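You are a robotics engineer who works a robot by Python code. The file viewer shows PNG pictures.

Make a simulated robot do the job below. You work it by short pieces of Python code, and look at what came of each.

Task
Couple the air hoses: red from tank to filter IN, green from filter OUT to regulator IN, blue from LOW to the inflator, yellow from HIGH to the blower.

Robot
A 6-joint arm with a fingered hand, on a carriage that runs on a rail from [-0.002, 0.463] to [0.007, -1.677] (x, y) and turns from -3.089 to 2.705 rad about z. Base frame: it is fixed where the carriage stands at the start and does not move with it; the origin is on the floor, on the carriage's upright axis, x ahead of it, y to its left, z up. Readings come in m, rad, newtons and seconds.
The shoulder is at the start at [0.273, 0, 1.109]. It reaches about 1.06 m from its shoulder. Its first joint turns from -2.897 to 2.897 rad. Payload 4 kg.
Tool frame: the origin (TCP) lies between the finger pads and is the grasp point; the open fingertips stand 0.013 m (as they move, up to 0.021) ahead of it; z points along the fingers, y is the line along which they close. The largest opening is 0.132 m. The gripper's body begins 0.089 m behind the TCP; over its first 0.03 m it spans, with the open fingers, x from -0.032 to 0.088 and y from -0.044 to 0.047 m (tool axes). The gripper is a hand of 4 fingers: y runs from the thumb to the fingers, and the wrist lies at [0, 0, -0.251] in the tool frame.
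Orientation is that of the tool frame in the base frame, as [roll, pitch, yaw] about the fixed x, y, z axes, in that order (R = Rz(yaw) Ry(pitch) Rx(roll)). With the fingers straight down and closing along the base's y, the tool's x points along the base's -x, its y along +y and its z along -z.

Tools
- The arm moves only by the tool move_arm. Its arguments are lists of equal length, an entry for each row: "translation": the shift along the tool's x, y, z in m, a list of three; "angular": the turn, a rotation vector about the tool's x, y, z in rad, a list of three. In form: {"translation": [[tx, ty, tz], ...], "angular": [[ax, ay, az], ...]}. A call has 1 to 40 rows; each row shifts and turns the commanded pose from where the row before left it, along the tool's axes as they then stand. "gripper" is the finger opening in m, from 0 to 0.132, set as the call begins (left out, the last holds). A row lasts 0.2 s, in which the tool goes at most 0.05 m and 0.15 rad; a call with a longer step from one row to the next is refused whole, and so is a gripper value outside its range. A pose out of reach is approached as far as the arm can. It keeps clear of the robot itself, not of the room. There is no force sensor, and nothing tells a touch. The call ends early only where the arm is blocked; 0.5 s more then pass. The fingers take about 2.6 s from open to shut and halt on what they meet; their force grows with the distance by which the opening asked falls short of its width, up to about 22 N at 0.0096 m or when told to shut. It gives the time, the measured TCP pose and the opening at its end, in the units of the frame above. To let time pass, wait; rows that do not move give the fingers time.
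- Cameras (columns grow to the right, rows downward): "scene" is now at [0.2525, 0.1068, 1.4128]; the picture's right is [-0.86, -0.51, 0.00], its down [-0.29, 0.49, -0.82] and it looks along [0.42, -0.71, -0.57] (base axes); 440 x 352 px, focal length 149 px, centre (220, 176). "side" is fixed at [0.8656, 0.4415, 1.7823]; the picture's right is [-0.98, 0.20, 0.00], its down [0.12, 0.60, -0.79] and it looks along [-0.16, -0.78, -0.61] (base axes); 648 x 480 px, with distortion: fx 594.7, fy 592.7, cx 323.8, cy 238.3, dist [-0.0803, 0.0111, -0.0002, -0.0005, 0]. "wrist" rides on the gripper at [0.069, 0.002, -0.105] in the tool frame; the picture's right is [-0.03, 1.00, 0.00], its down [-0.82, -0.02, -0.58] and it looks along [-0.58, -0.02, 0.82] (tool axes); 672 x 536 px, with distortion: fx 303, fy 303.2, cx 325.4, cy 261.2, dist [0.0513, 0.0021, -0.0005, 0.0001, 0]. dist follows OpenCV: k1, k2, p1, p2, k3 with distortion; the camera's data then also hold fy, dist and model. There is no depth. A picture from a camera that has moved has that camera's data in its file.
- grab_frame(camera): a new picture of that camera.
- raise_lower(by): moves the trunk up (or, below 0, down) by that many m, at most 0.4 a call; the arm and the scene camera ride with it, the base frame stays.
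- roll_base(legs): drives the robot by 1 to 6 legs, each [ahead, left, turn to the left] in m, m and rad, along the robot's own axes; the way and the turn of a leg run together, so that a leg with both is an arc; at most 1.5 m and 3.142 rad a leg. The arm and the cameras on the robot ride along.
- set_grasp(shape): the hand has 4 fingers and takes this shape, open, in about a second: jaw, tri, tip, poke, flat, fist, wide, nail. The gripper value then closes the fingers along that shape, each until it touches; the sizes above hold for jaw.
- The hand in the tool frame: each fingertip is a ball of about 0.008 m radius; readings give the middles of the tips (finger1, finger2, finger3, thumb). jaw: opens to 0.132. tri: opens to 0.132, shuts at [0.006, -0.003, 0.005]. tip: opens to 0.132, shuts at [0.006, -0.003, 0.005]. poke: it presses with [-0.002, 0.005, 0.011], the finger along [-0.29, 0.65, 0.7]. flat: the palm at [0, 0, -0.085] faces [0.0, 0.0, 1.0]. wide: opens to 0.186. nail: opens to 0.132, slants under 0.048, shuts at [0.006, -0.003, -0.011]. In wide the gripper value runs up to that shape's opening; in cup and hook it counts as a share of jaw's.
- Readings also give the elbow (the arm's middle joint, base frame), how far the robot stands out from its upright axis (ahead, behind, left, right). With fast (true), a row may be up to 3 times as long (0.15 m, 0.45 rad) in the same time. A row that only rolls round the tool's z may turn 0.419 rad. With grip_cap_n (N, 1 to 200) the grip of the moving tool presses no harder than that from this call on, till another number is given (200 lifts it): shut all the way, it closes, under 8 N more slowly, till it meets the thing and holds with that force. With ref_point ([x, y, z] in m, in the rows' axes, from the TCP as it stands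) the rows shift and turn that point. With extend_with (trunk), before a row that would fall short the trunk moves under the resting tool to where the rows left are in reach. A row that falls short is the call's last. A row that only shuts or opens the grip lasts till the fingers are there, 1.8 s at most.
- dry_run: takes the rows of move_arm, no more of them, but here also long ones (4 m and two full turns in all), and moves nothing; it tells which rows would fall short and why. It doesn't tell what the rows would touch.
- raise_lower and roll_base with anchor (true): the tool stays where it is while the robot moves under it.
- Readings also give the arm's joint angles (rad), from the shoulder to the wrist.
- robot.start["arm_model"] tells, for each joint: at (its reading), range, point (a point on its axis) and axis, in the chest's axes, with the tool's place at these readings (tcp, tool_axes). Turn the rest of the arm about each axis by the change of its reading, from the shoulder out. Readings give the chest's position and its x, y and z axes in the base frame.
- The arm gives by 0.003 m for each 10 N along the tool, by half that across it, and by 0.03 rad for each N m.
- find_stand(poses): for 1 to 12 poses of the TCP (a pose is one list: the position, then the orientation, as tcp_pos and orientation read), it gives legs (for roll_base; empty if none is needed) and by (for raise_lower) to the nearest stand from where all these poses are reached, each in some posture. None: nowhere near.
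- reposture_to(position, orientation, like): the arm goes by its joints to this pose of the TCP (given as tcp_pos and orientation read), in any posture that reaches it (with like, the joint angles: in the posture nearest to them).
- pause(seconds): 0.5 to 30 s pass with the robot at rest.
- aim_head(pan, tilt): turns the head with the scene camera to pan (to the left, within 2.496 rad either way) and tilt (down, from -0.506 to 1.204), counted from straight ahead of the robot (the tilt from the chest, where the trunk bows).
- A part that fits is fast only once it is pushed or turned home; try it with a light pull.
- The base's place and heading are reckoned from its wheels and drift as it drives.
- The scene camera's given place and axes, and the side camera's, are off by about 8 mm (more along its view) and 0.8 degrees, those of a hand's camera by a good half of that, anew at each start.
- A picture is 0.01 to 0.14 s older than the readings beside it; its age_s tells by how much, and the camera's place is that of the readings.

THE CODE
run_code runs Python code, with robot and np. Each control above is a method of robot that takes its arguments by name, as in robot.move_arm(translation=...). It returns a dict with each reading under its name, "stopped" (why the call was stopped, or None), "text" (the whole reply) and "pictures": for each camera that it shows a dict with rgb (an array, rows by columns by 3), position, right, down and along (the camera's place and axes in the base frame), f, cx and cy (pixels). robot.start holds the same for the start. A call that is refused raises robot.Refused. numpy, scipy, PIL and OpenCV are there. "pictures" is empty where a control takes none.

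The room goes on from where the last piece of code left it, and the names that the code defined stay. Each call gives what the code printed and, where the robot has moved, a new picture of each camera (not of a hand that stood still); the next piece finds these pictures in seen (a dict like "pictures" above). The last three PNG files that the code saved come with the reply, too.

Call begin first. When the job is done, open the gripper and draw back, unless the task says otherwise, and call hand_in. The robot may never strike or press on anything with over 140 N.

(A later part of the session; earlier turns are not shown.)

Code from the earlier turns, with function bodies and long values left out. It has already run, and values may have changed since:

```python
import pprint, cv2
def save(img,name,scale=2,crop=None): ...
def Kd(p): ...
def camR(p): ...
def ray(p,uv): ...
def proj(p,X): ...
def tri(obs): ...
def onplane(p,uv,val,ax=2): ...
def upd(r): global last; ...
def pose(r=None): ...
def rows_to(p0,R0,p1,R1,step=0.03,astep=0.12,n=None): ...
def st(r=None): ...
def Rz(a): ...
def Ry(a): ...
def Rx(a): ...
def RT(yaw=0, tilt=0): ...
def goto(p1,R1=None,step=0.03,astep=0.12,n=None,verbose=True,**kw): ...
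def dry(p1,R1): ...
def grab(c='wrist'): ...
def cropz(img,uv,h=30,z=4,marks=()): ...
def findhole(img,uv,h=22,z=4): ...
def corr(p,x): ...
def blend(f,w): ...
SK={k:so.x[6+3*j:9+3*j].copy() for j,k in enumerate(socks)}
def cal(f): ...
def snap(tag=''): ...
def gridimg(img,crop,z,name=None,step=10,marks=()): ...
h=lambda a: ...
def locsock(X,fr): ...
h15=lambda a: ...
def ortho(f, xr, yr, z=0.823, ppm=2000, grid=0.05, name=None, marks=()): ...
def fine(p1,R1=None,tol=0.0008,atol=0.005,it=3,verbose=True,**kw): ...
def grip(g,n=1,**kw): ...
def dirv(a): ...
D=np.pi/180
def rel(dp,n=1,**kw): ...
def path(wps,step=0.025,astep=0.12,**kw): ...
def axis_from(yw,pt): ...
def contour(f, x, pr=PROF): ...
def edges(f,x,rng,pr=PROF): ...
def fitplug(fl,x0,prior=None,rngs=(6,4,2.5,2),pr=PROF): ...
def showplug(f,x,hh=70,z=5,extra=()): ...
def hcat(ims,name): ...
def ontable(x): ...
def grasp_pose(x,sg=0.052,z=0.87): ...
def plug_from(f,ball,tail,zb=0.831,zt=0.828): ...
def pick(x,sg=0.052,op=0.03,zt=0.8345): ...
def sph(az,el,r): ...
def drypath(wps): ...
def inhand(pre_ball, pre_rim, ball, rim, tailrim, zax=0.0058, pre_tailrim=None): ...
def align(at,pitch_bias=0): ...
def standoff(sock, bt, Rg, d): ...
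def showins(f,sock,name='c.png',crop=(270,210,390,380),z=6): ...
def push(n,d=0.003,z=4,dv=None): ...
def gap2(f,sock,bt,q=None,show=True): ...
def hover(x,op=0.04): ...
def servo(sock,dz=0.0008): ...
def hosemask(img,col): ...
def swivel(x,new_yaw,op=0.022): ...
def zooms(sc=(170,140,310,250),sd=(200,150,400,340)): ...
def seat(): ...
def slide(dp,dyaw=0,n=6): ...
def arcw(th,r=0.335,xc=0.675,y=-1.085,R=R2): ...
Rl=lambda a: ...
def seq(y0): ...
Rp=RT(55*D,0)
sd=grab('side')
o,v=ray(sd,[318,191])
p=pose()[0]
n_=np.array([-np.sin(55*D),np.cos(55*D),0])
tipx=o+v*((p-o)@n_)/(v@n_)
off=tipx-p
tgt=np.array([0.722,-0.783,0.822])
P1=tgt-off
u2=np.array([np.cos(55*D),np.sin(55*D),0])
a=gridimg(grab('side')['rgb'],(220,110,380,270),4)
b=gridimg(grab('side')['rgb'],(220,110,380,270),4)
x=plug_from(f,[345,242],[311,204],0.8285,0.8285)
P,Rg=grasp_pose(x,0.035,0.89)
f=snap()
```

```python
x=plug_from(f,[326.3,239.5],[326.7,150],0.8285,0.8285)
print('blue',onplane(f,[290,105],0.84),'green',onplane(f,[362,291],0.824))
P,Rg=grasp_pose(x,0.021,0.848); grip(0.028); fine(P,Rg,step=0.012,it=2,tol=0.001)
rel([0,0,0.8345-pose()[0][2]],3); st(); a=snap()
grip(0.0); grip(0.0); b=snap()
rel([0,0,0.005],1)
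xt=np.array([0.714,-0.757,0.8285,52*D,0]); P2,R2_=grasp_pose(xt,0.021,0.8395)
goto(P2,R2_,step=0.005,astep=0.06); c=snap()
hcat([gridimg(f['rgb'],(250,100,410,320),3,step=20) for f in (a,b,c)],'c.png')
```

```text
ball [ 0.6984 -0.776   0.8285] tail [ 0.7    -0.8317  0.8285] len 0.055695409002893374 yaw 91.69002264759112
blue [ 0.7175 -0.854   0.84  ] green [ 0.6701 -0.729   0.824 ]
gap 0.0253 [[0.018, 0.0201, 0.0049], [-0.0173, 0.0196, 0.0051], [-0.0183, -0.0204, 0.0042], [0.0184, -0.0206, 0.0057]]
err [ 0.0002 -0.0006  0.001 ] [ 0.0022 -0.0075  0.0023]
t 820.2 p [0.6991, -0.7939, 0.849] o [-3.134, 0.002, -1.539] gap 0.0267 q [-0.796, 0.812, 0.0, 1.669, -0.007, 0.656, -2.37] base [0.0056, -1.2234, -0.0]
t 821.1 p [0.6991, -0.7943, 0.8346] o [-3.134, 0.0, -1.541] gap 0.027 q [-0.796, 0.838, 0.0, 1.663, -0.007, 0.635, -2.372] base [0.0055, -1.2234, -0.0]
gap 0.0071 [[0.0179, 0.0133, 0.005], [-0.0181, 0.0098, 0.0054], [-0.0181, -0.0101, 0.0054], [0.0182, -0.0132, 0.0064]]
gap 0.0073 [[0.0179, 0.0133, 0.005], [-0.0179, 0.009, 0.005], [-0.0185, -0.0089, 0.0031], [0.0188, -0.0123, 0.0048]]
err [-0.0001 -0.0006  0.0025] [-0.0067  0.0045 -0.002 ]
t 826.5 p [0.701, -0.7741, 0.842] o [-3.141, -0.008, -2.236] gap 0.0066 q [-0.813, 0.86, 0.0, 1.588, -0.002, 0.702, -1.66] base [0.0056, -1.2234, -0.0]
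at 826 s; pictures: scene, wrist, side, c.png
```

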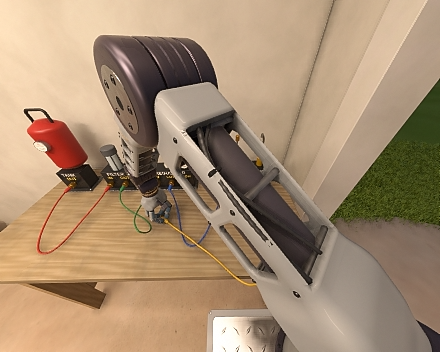

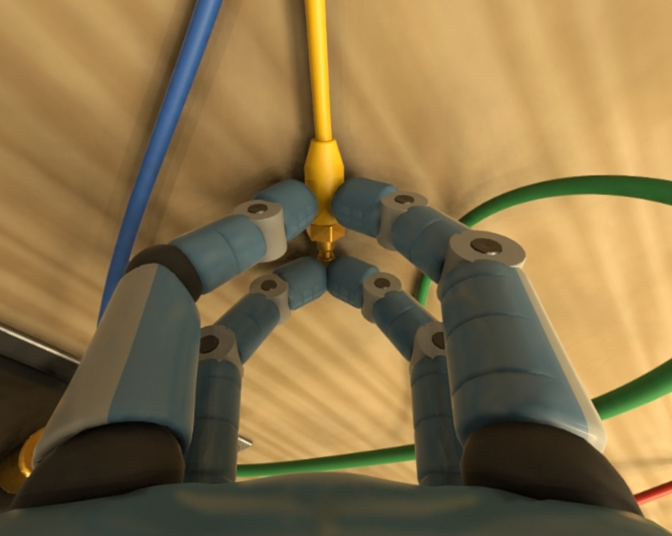

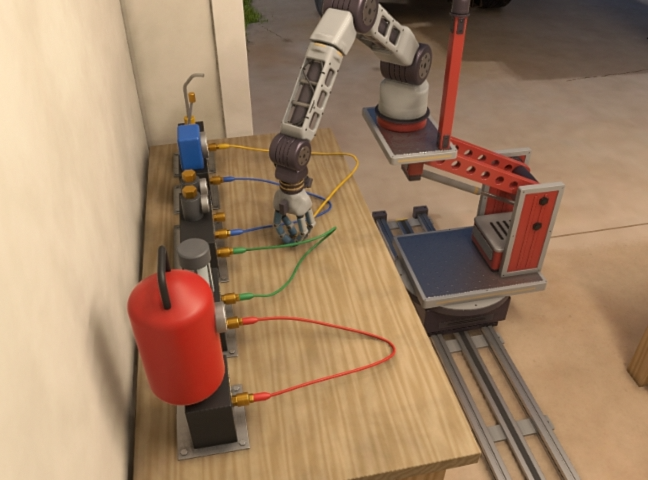

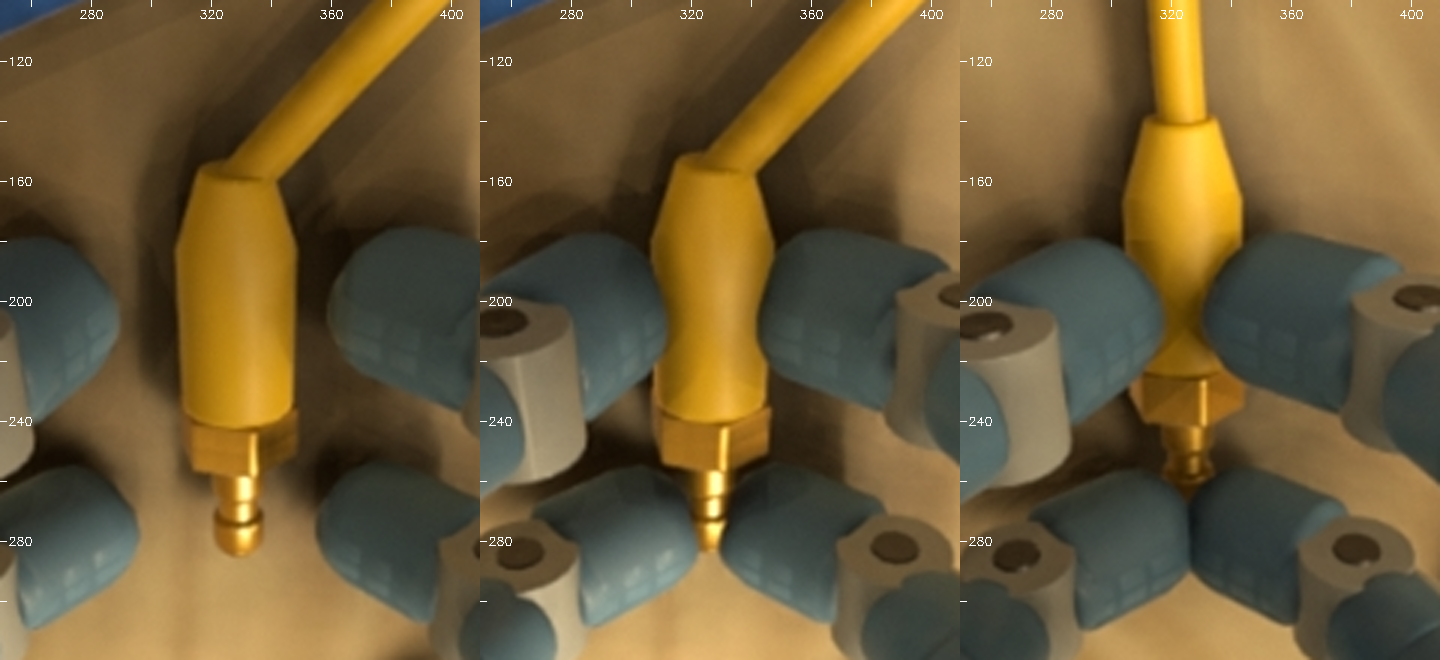

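```python
rel([0,0,-0.003],1); grip(0.028); rel([0,0,0.02],2)
xt=np.array([0.711,-0.761,0.8285,52*D,0]); P,Rg=grasp_pose(xt,0.052,0.872); fine(P,Rg,it=1,step=0.015); upd(robot.pause(seconds=2)); f=snap()
gridimg(f['rgb'],(240,150,410,320),6,'c.png')
```

```text
gap 0.0295 [[0.0181, 0.0222, 0.0047], [-0.0184, 0.022, 0.0049], [-0.0185, -0.0226, 0.0053], [0.0183, -0.0222, 0.005]]
err [-0.0014  0.0003  0.0007] [-0.0023 -0.0078 -0.002 ]
t 831.2 p [0.6776, -0.8017, 0.8727] o [-3.134, 0.003, -2.236] gap 0.0288 q [-0.813, 0.742, 0.0, 1.735, -0.01, 0.663, -1.656] base [0.0056, -1.2234, -0.0]
at 833 s; pictures: scene, wrist, side, c.png
```

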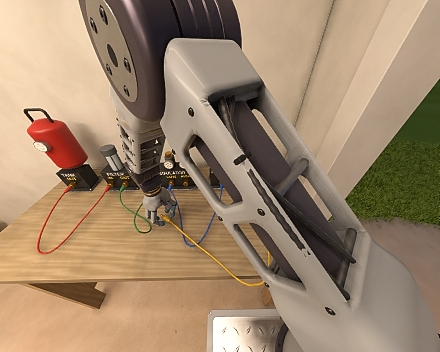

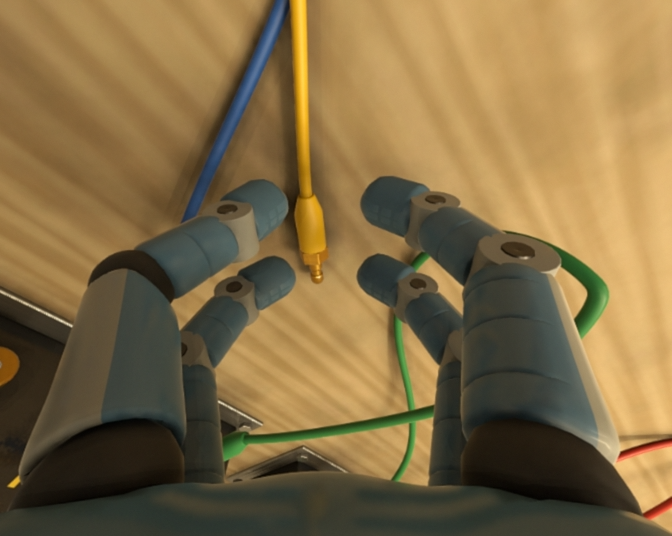

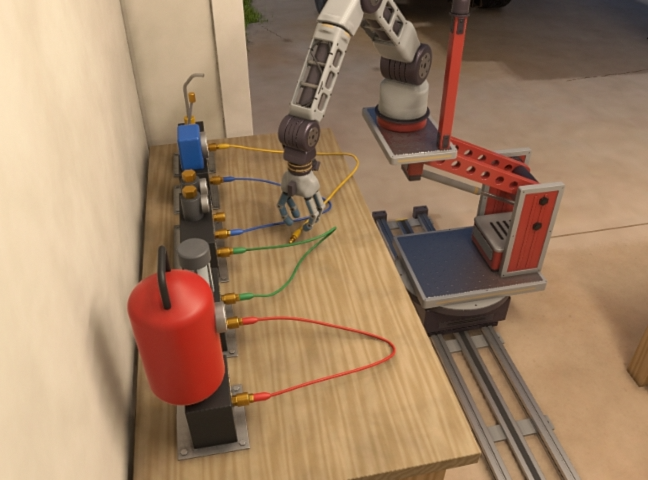

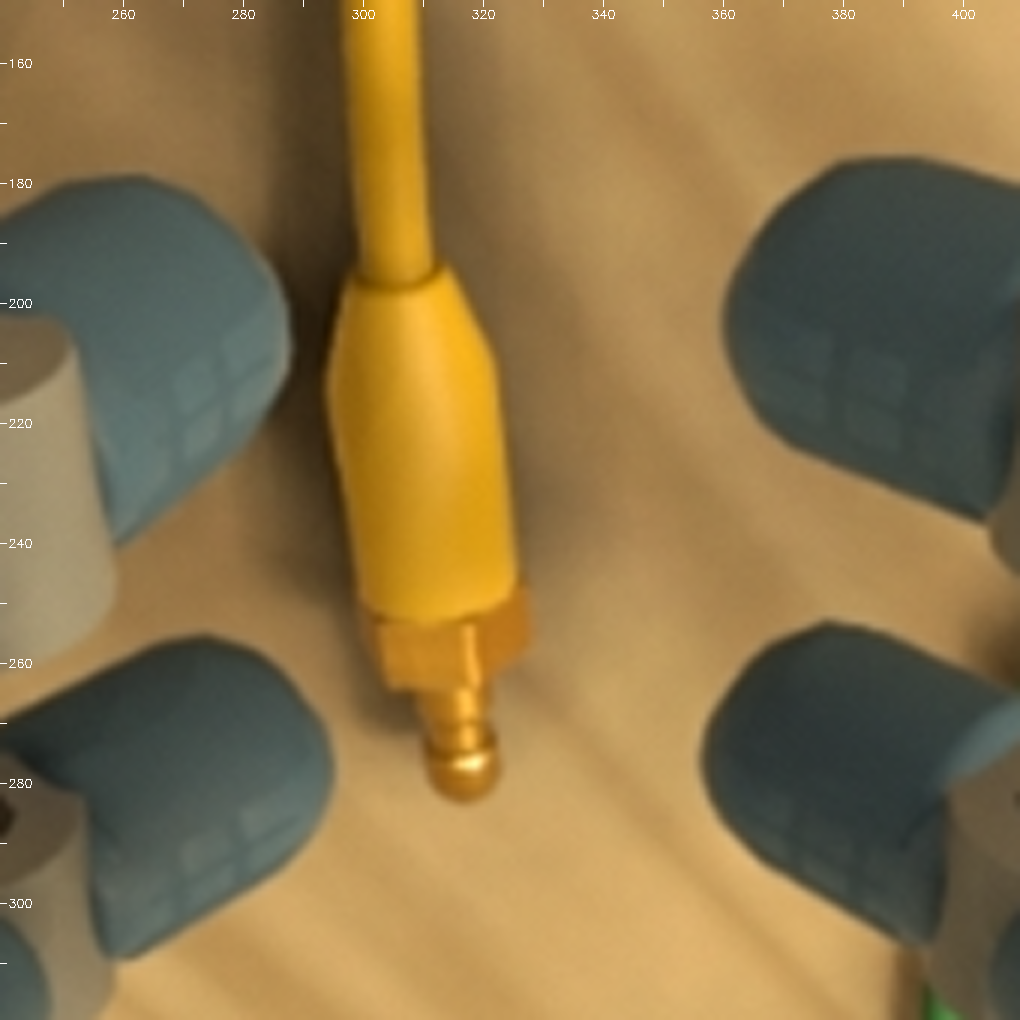

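```python
x=plug_from(f,[316.5,277],[306,193.5],0.8285,0.8285)
a,b,c=pick(x,sg=0.053,op=0.027,zt=0.835)
hcat([gridimg(f['rgb'],(280,200,380,345),6) for f in (a,b,c)],'c.png')
```

```text
ball [ 0.7155 -0.7677  0.8285] tail [ 0.6837 -0.8143  0.8285] len 0.05640094068985658 yaw 55.62924108170069
gap 0.027 [[0.0182, 0.0196, 0.0052], [-0.0179, 0.0195, 0.0052], [-0.0183, -0.0205, 0.0038], [0.0179, -0.0203, 0.005]]
err [ 0.001  -0.0011 -0.0009] [ 0.0039  0.0004 -0.0043]
t 835.8 p [0.6887, -0.8095, 0.8471] o [3.139, 0.003, -2.175] gap 0.027 q [-0.785, 0.789, 0.0, 1.726, 0.009, 0.625, -1.761] base [0.0056, -1.2234, -0.0]
t 836.9 p [0.688, -0.8079, 0.834] o [3.137, 0.001, -2.175] gap 0.027 q [-0.785, 0.812, 0.0, 1.724, 0.009, 0.604, -1.761] base [0.0055, -1.2234, -0.0]
gap 0.0142 [[0.0184, 0.0155, 0.0055], [-0.0185, 0.0155, 0.0053], [-0.0175, -0.0148, 0.0049], [0.0188, -0.0143, 0.0056]]
gap 0.0 [[0.0181, 0.0103, 0.0067], [-0.0185, 0.0155, 0.0053], [-0.018, -0.0158, 0.0044], [0.0177, -0.0073, 0.0069]]
t 839.5 p [0.6885, -0.8092, 0.8568] o [3.139, 0.003, -2.175] gap 0.0003 q [-0.785, 0.77, 0.0, 1.728, 0.007, 0.642, -1.759] base [0.0056, -1.2234, -0.0]
at 839 s; pictures: scene, wrist, side, c.png
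```

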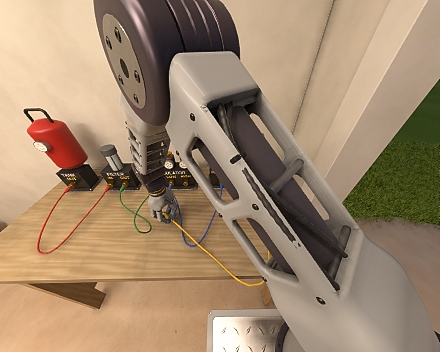

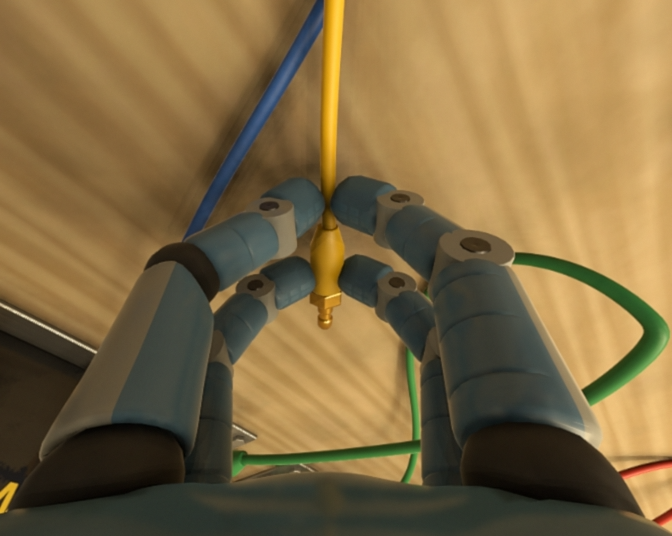

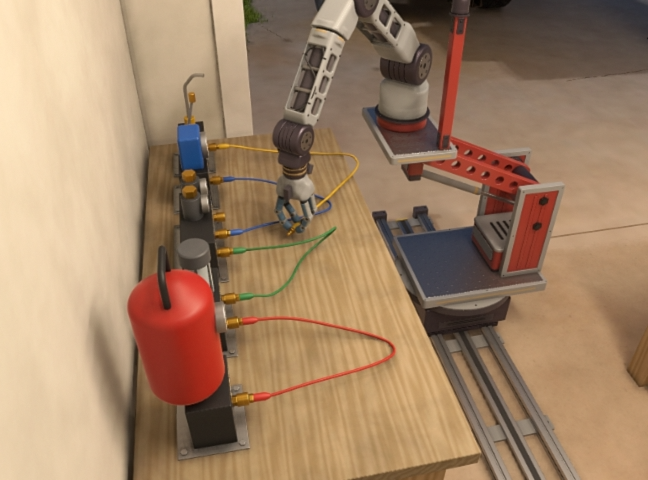

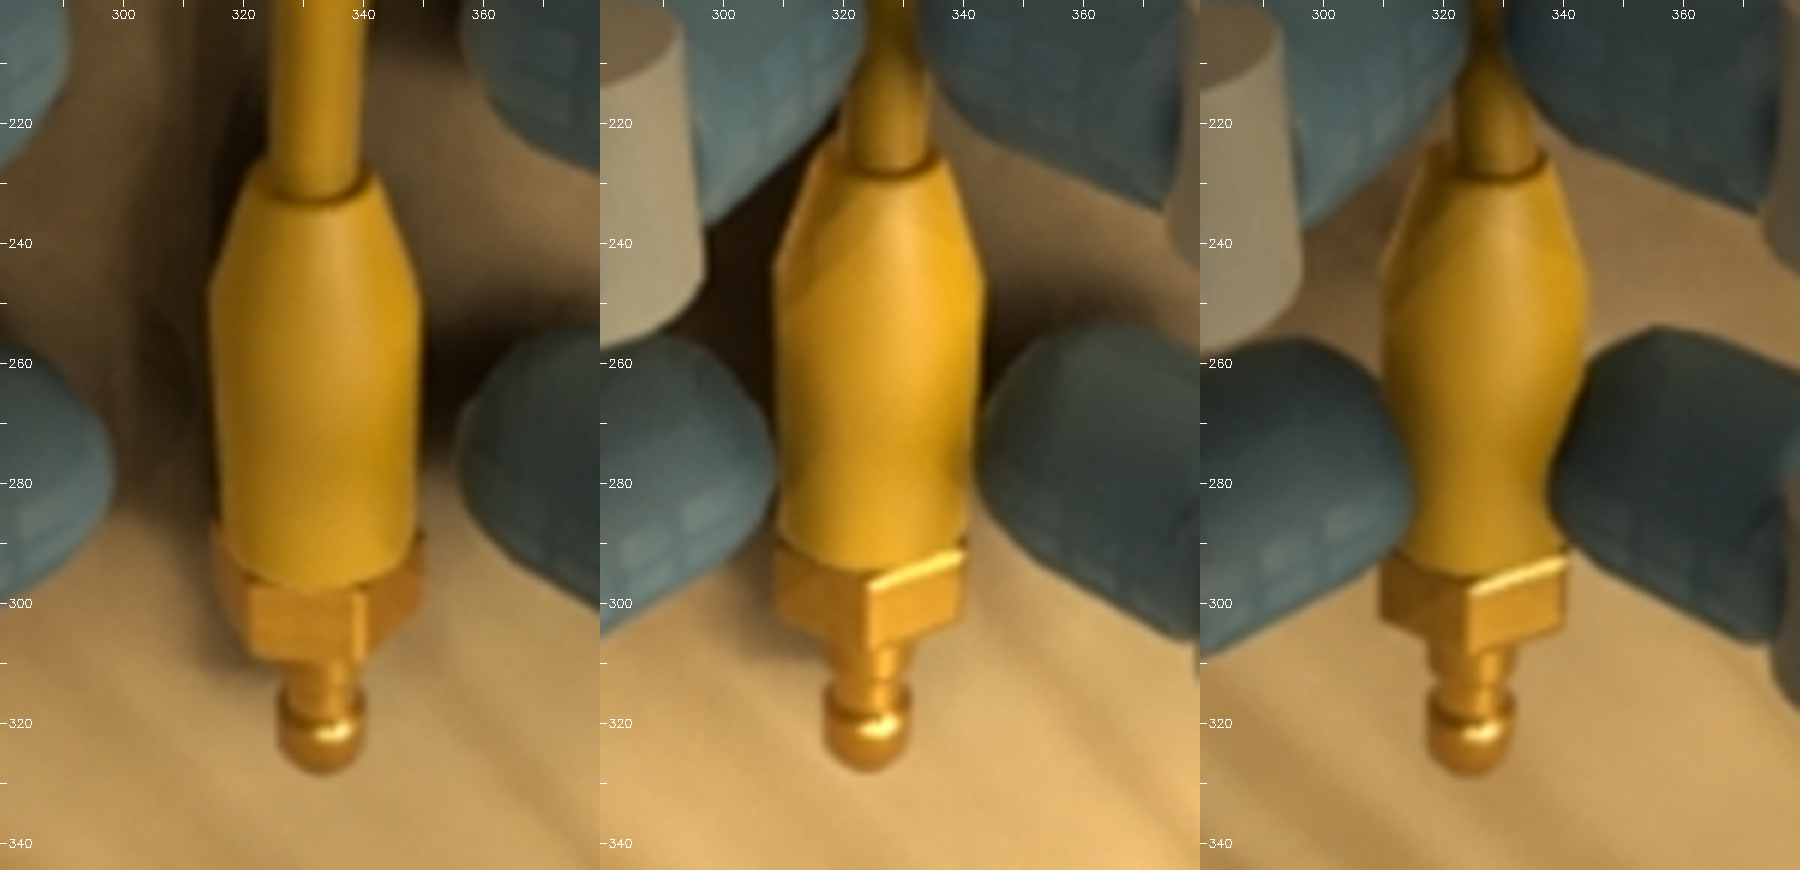

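```python
grip(0.0)
bt,at=inhand(np.array([333,321.8]),np.array([332.3,297.6]),np.array([324.5,322]),np.array([325.3,295.3]),np.array([327,230.3]),pre_tailrim=np.array([331.8,234]))
Ri=RT(0,0*D)@Rz(np.arctan2(at[1],-at[0])); print(Ri@at)
sock=SK['high']
P=standoff(sock,bt,Ri,0.045)+[0,0,0.002]; print(P)
wps=[([0.69,-0.812,0.91],RT(54*D,0)),([0.73,-0.865,0.92],RT(22*D,0)),(P+[-0.005,0,0.04],Ri),(P+[0,0,0.012],Ri)]
drypath(wps)
path(wps,step=0.01,astep=0.06)
f=snap(); showins(f,sock,crop=(260,200,400,400),z=5)
gridimg(grab('side')['rgb'],(200,120,380,270),5,'d.png')
```

```text
gap 0.0003 [[0.0182, 0.01, 0.0058], [-0.0183, 0.0124, 0.0051], [-0.0181, -0.012, 0.0042], [0.0177, -0.0073, 0.0069]]
pre [-0.048   0.0021  0.0048] [0.4627 1.7431] [-0.2 -0.3  0.3  0.6  0.  -0.1 -0.3]
held [-0.0479 -0.0023  0.0047] [-2.0996  5.078 ] [-0.1 -0.3  0.1  0.6 -0.  -0.4 -0.1]
[ 0.9961 -0.      0.0885]
[ 0.7776 -0.8581  0.8768]
10 every row is in reach
fingertips at the last pose, as now bent (base frame): [[0.76, -0.848, 0.885], [0.796, -0.844, 0.886], [0.797, -0.868, 0.887], [0.761, -0.866, 0.884]]
err [0.0015 0.0008 0.0012] [-0.0046  0.0008  0.011 ]
t 845.2 p [0.7791, -0.8573, 0.89] o [-3.137, -0.001, -3.094] gap 0.0003 q [-0.63, 0.782, 0.0, 1.58, -0.002, 0.782, -0.988] base [0.0056, -1.2234, -0.0]
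at 845 s; pictures: scene, wrist, side, c.png, d.png
```

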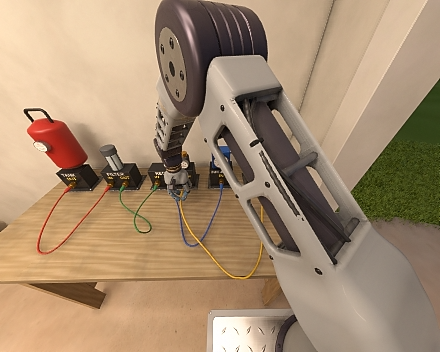

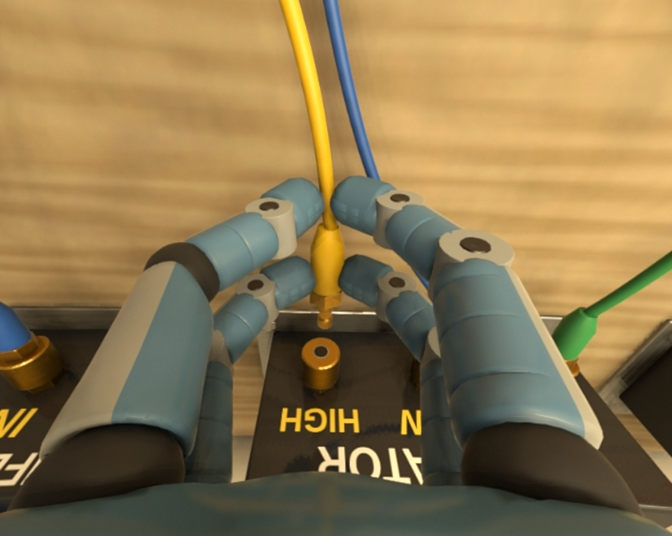

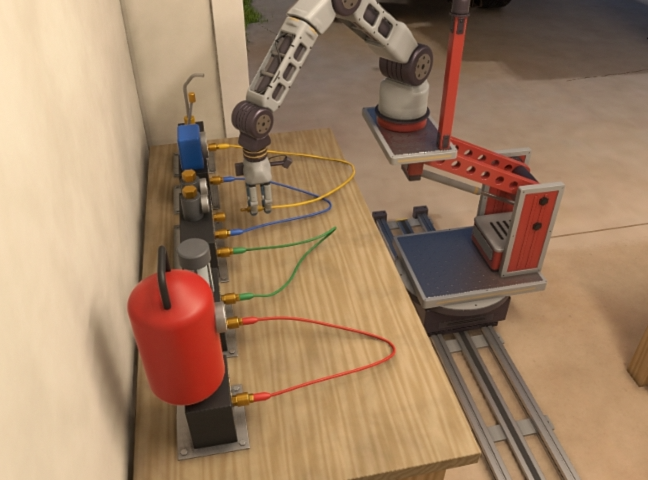

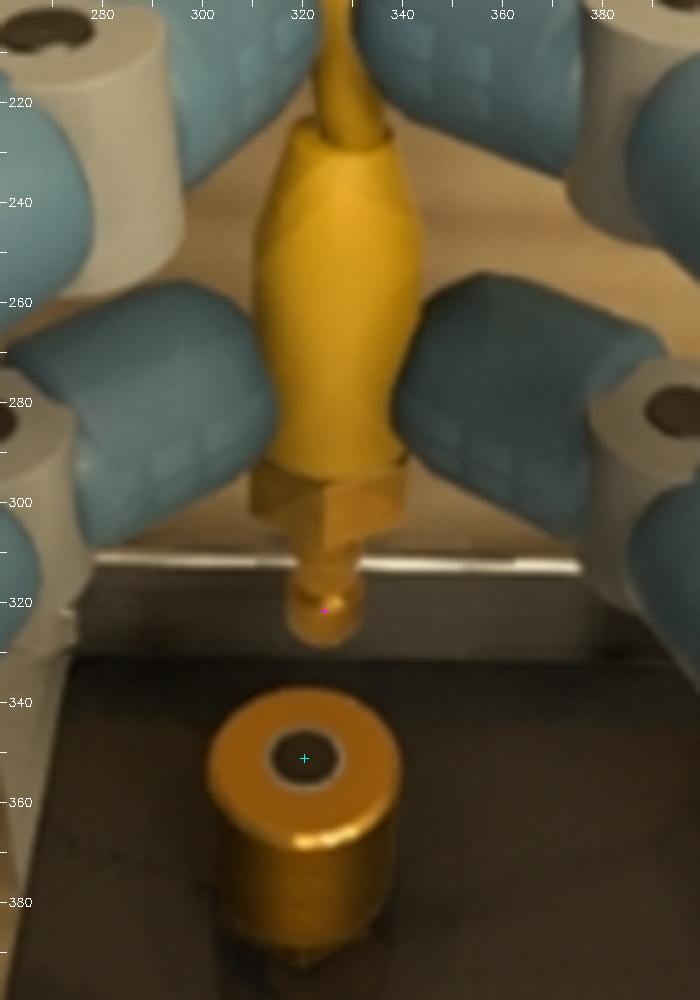

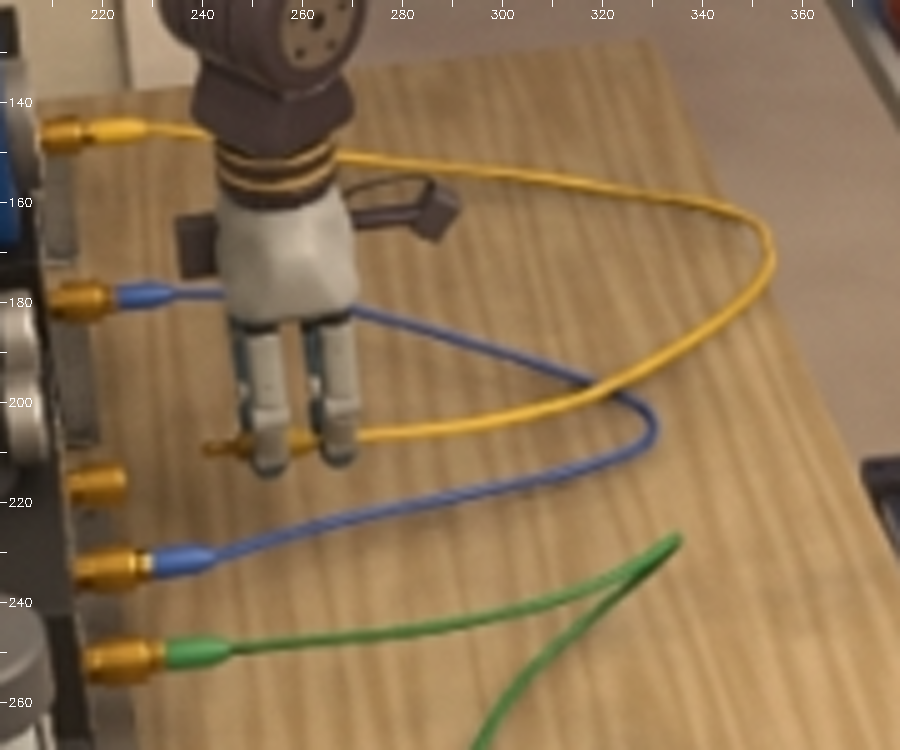

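```python
fine(standoff(sock,bt,Ri,0.028)+[0,0,0.001],Ri,step=0.01)
servo(sock,dz=0.0008)
push(4,0.003)
```

```text
err [ 0.0001 -0.0009  0.0007] [-0.0056  0.0008 -0.006 ]
t 847.6 p [0.7947, -0.859, 0.8765] o [-3.136, -0.001, -3.111] gap 0.0003 q [-0.613, 0.829, 0.0, 1.534, -0.003, 0.782, -0.99] base [0.0056, -1.2234, -0.0]
hole px [325.0095 354.9209] X [ 0.8713 -0.8589  0.87  ] ball [ 0.8428 -0.8597  0.8711] gap [ 0.0286  0.0008 -0.0011]
hole px [325.6998 338.704 ] X [ 0.872 -0.859  0.87 ] ball [ 0.8571 -0.8599  0.8714] gap [ 0.0149  0.0009 -0.0014]
hole px [322.3963 338.438 ] X [ 0.8714 -0.8586  0.87  ] ball [ 0.8577 -0.8577  0.8705] gap [ 0.0137 -0.0009 -0.0005]
t 849.9 p [0.8144, -0.8595, 0.8741] o [-3.136, -0.001, -3.111] gap 0.0003 q [-0.595, 0.862, 0.0, 1.464, -0.003, 0.819, -1.007] base [0.0056, -1.2234, -0.0]
0 moved [3.9 1.  0.6] [-3.136, -0.001, -3.111] 0.0003
1 moved [6.5 1.4 1.2] [-3.136, -0.001, -3.111] 0.0003
2 moved [9.8 2.6 2.2] [-3.136, -0.001, -3.111] 0.0003
3 moved [11.2  1.5  1.3] [-3.136, -0.001, -3.111] 0.0003
at 852 s; pictures: scene, wrist, side, c.png
```

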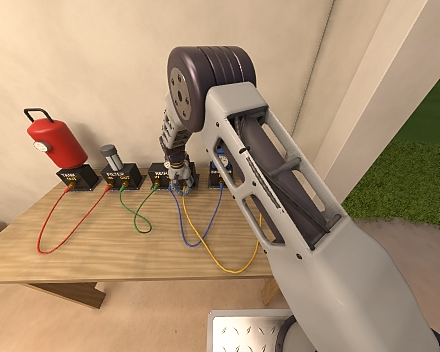

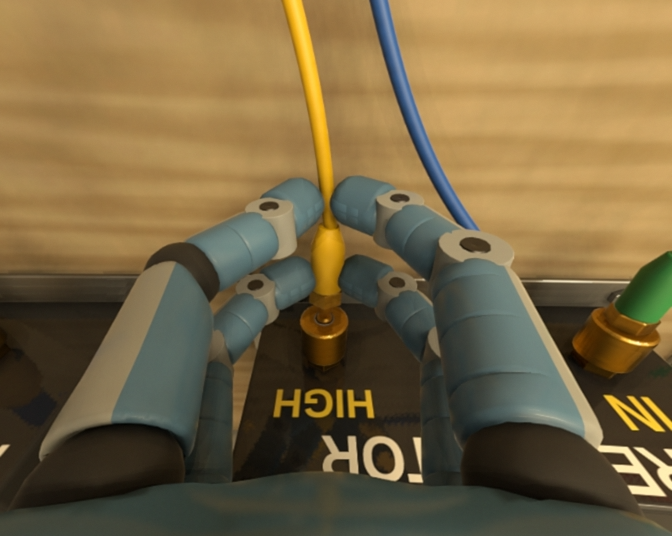

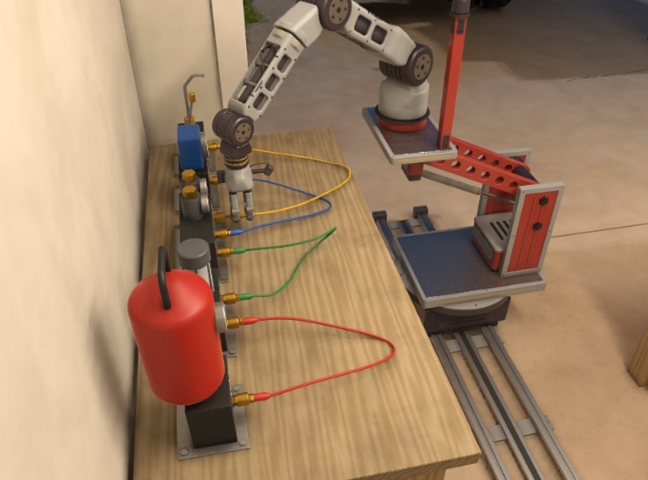

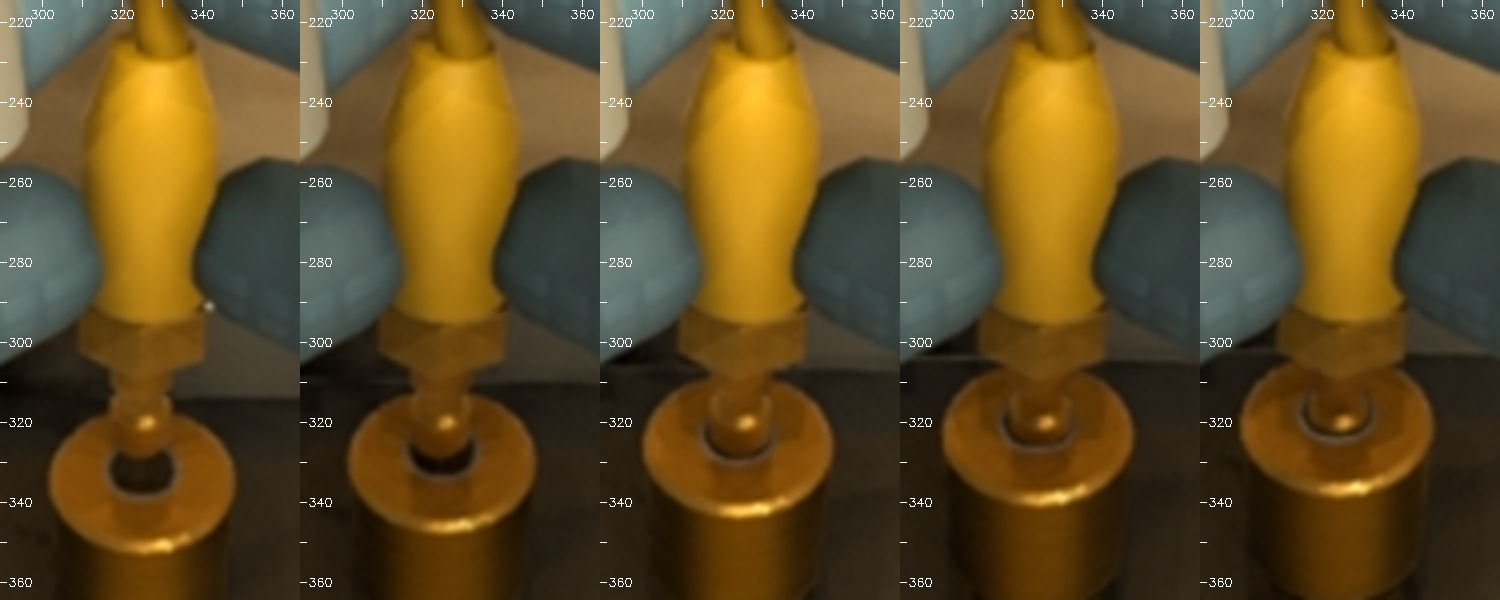

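```python
push(5,0.0038,z=4); st(); print(seat())
```

```text
0 moved [ 4.5 -0.1 -0.3] [-3.135, -0.003, -3.111] 0.0003
1 moved [ 5.6 -0.3  0.5] [-3.136, -0.005, -3.109] 0.0003
2 moved [7.3 0.2 1.5] [-3.134, -0.008, -3.109] 0.0003
3 moved [ 9.4 -0.5  0.4] [-3.134, -0.012, -3.107] 0.0003
4 moved [14.1  0.2  0.4] [-3.135, -0.01, -3.107] 0.0003
t 855.1 p [0.8397, -0.8578, 0.8758] o [-3.135, -0.01, -3.107] gap 0.0003 q [-0.574, 0.909, 0.0, 1.36, -0.002, 0.885, -1.03] base [0.0056, -1.2234, -0.0]
(np.float64(294.77), np.float64(315.4), np.float64(20.63))
at 855 s; pictures: scene, wrist, side, c.png
```

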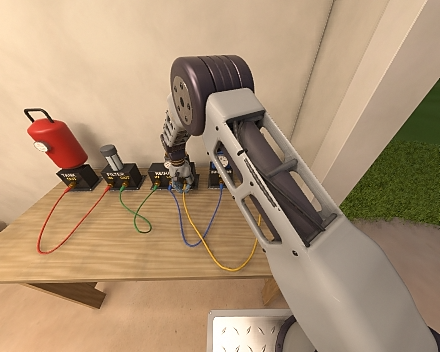

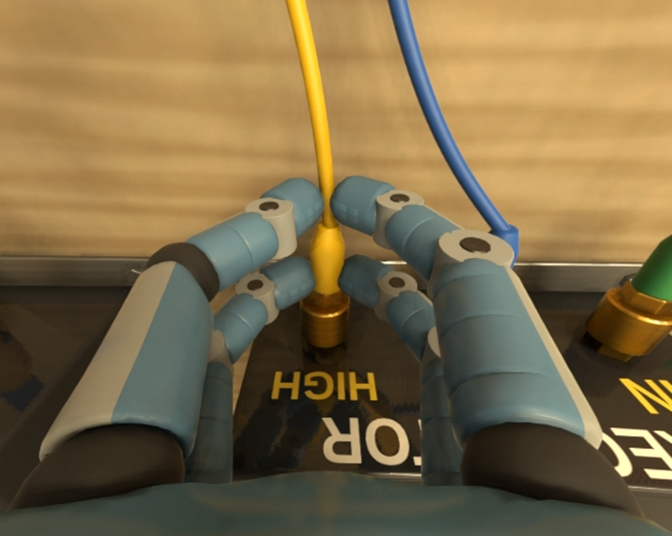

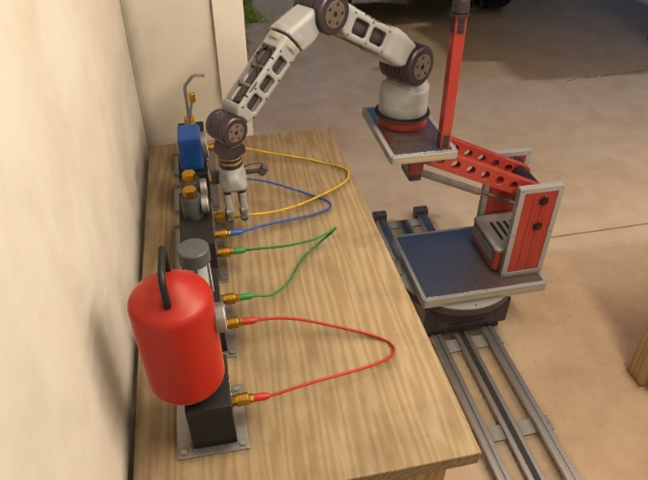

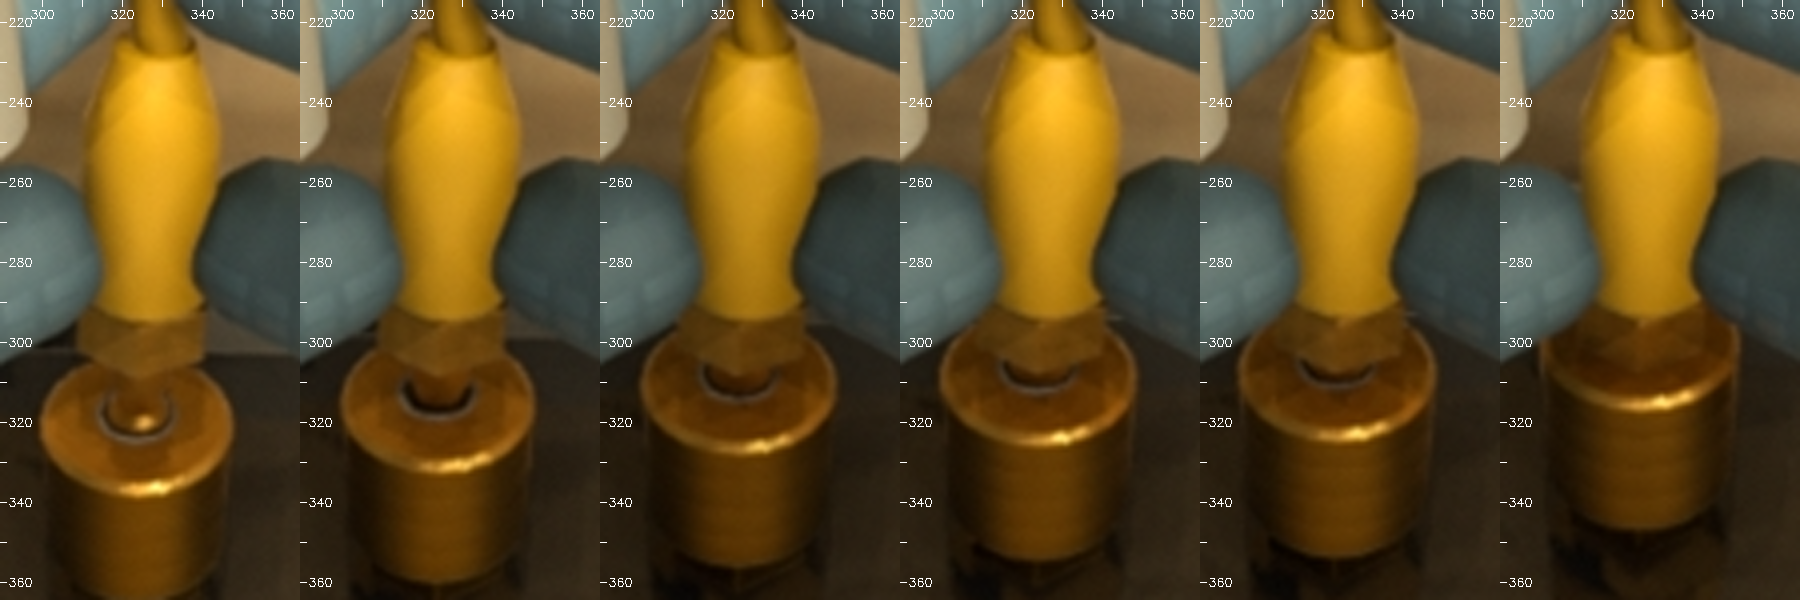

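```python
for d in (0.003,-0.0045,-0.0045,-0.004):
    rel([d,0,0],1); st(); print(seat())
a=gridimg(snap()['rgb'],(290,215,365,365),5)
rel([0.004,0,0],1); st(); print(seat())
grip(0.03); b=gridimg(snap()['rgb'],(290,215,365,365),5)
rel([-0.008,0,0.03],3); rel([-0.03,0,0.04],3); st()
hcat([a,b],'c.png')
```

```text
t 855.6 p [0.8402, -0.8576, 0.8758] o [-3.133, -0.014, -3.107] gap 0.0003 q [-0.574, 0.915, 0.0, 1.351, 0.0, 0.895, -1.03] base [0.0055, -1.2234, -0.0]
(np.float64(293.32), np.float64(314.74), np.float64(21.41))
t 856.1 p [0.8397, -0.8579, 0.876] o [-3.136, -0.01, -3.108] gap 0.0003 q [-0.574, 0.908, 0.0, 1.363, -0.002, 0.883, -1.03] base [0.0056, -1.2234, -0.0]
(np.float64(294.7), np.float64(315.26), np.float64(20.55))
t 856.5 p [0.839, -0.8587, 0.8765] o [-3.136, -0.005, -3.109] gap 0.0003 q [-0.576, 0.902, 0.0, 1.374, -0.002, 0.871, -1.026] base [0.0056, -1.2234, -0.0]
(np.float64(294.36), np.float64(315.67), np.float64(21.3))
t 857.1 p [0.8374, -0.8583, 0.8759] o [-3.138, 0.001, -3.109] gap 0.0003 q [-0.578, 0.897, 0.0, 1.382, -0.005, 0.862, -1.025] base [0.0056, -1.2234, -0.0]
(np.float64(295.22), np.float64(316.06), np.float64(20.84))
t 857.7 p [0.8379, -0.8581, 0.8757] o [-3.137, -0.003, -3.11] gap 0.0003 q [-0.576, 0.902, 0.0, 1.374, -0.003, 0.871, -1.026] base [0.0055, -1.2234, -0.0]
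(np.float64(294.41), np.float64(315.67), np.float64(21.27))
gap 0.0311 [[0.0177, 0.0222, 0.0045], [-0.018, 0.0246, 0.0049], [-0.0177, -0.0228, 0.0048], [0.0177, -0.0232, 0.0052]]
t 860.9 p [0.8025, -0.8571, 0.9453] o [-3.138, 0.0, -3.1] gap 0.0311 q [-0.609, 0.745, 0.0, 1.48, -0.003, 0.92, -1.0] base [0.0056, -1.2234, -0.0]
at 861 s; pictures: scene, wrist, side, c.png
```

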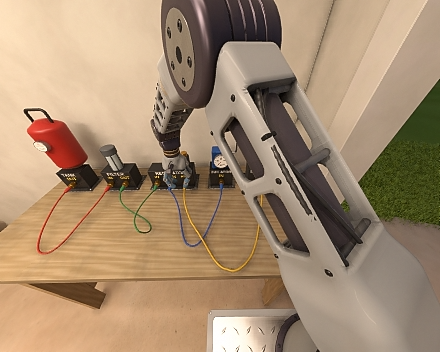

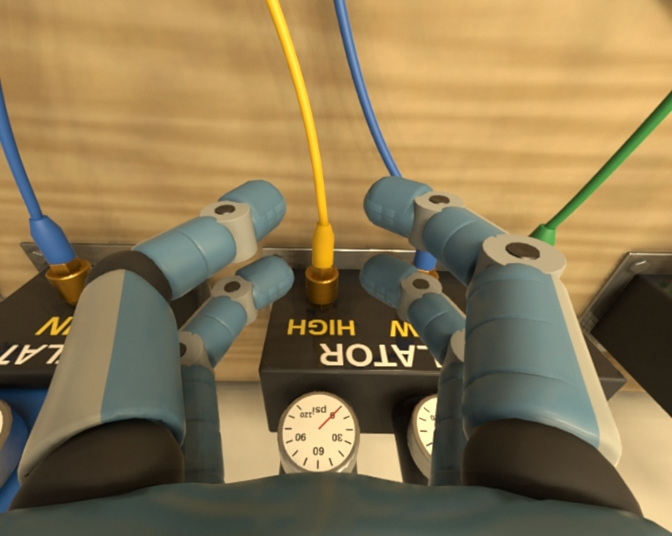

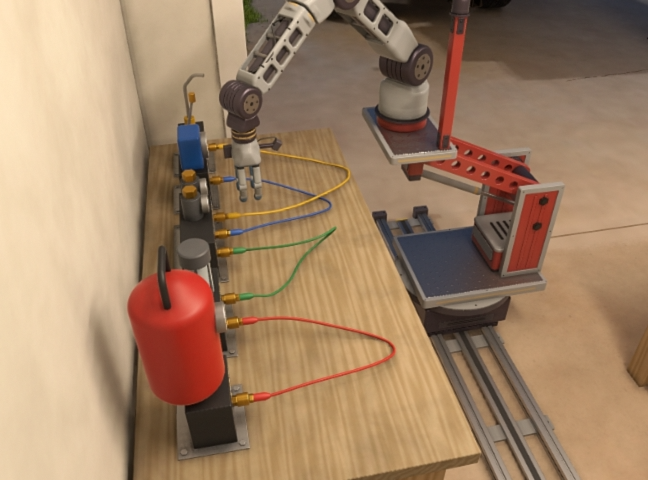

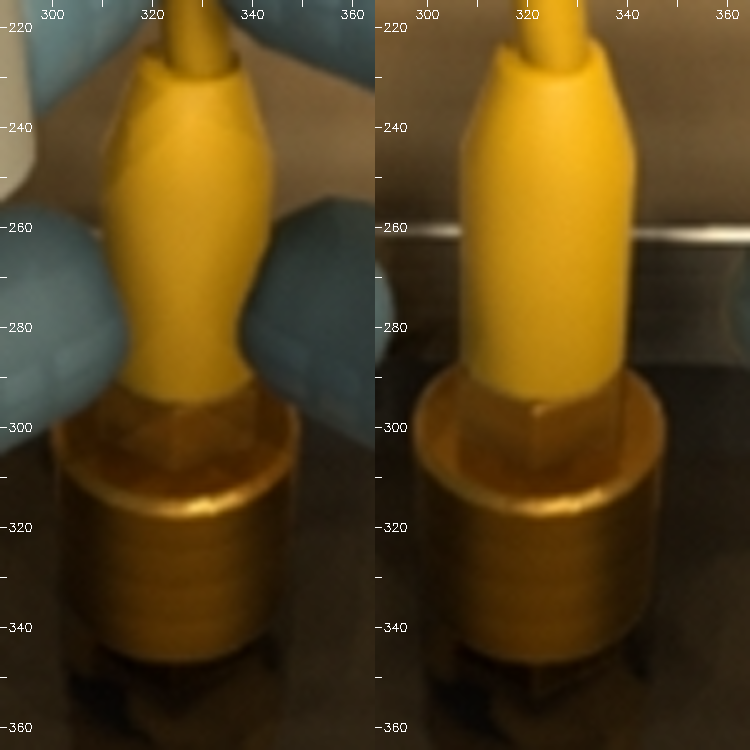

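```python
grip(0.05)
shots={}
def insp(k):
    fine([0.80,SK[k][1],0.925],RT(0,0),it=1,step=0.03,verbose=False); f=snap(); shots[k]=f; print(k,pose()[0])
goto([0.78,-0.86,0.95],RT(0,0),verbose=False)
for k in ('blow','infl','high','low','regin'):
    goto([0.785,SK[k][1],0.945],RT(0,0),verbose=False); insp(k)
goto([0.72,-0.70,0.99],RT(0,0),verbose=False)
r=upd(robot.roll_base(legs=[[0,0.5,0]],anchor=True)); st()
for k in ('filtout','filtin','tank'):
    goto([0.78,SK[k][1],0.95],RT(0,0),verbose=False); insp(k)
goto([0.70,-0.35,1.02],RT(0,0))
def crop(k):
    f=shots[k]; uv=proj(f,SK[k])[0]; u,v=int(uv[0]),int(uv[1])
    im=gridimg(f['rgb'],(u-40,v-60,u+40,v+70),5,step=20); cv2.putText(im,k,(10,640),0,0.8,(255,255,255),2); return im
hcat([crop(k) for k in ('tank','filtin','filtout','regin')],'c.png'); hcat([crop(k) for k in ('low','infl','high','blow')],'d.png')
```

```text
gap 0.0498 [[0.0183, 0.0336, 0.0058], [-0.0185, 0.0332, 0.0042], [-0.018, -0.0323, 0.0057], [0.0188, -0.0325, 0.0048]]
blow [ 0.8002 -1.2421  0.9235]
infl [ 0.7992 -1.0445  0.9243]
high [ 0.8    -0.8574  0.9247]
low [ 0.7996 -0.7819  0.9254]
regin [ 0.799  -0.7072  0.9248]
t 888.8 p [0.7195, -0.704, 0.9916] o [-3.138, 0.004, -3.141] gap 0.0501 q [-0.049, 0.309, 0.0, 2.121, -0.007, 0.71, -1.518] base [0.005, -0.7256, -0.004]
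filtout [ 0.8008 -0.5403  0.9239]
filtin [ 0.7996 -0.4671  0.9229]
tank [ 0.7993 -0.2645  0.9248]
err [ 0.0011 -0.001  -0.0019] [-0.0026  0.002  -0.0106]
t 899.0 p [0.7011, -0.351, 1.0181] o [-3.139, -0.002, 3.131] gap 0.0501 q [-0.723, 0.504, 0.0, 1.703, -0.002, 0.937, -0.838] base [0.0051, -0.7256, -0.002]
at 899 s; pictures: scene, wrist, side, c.png, d.png
```

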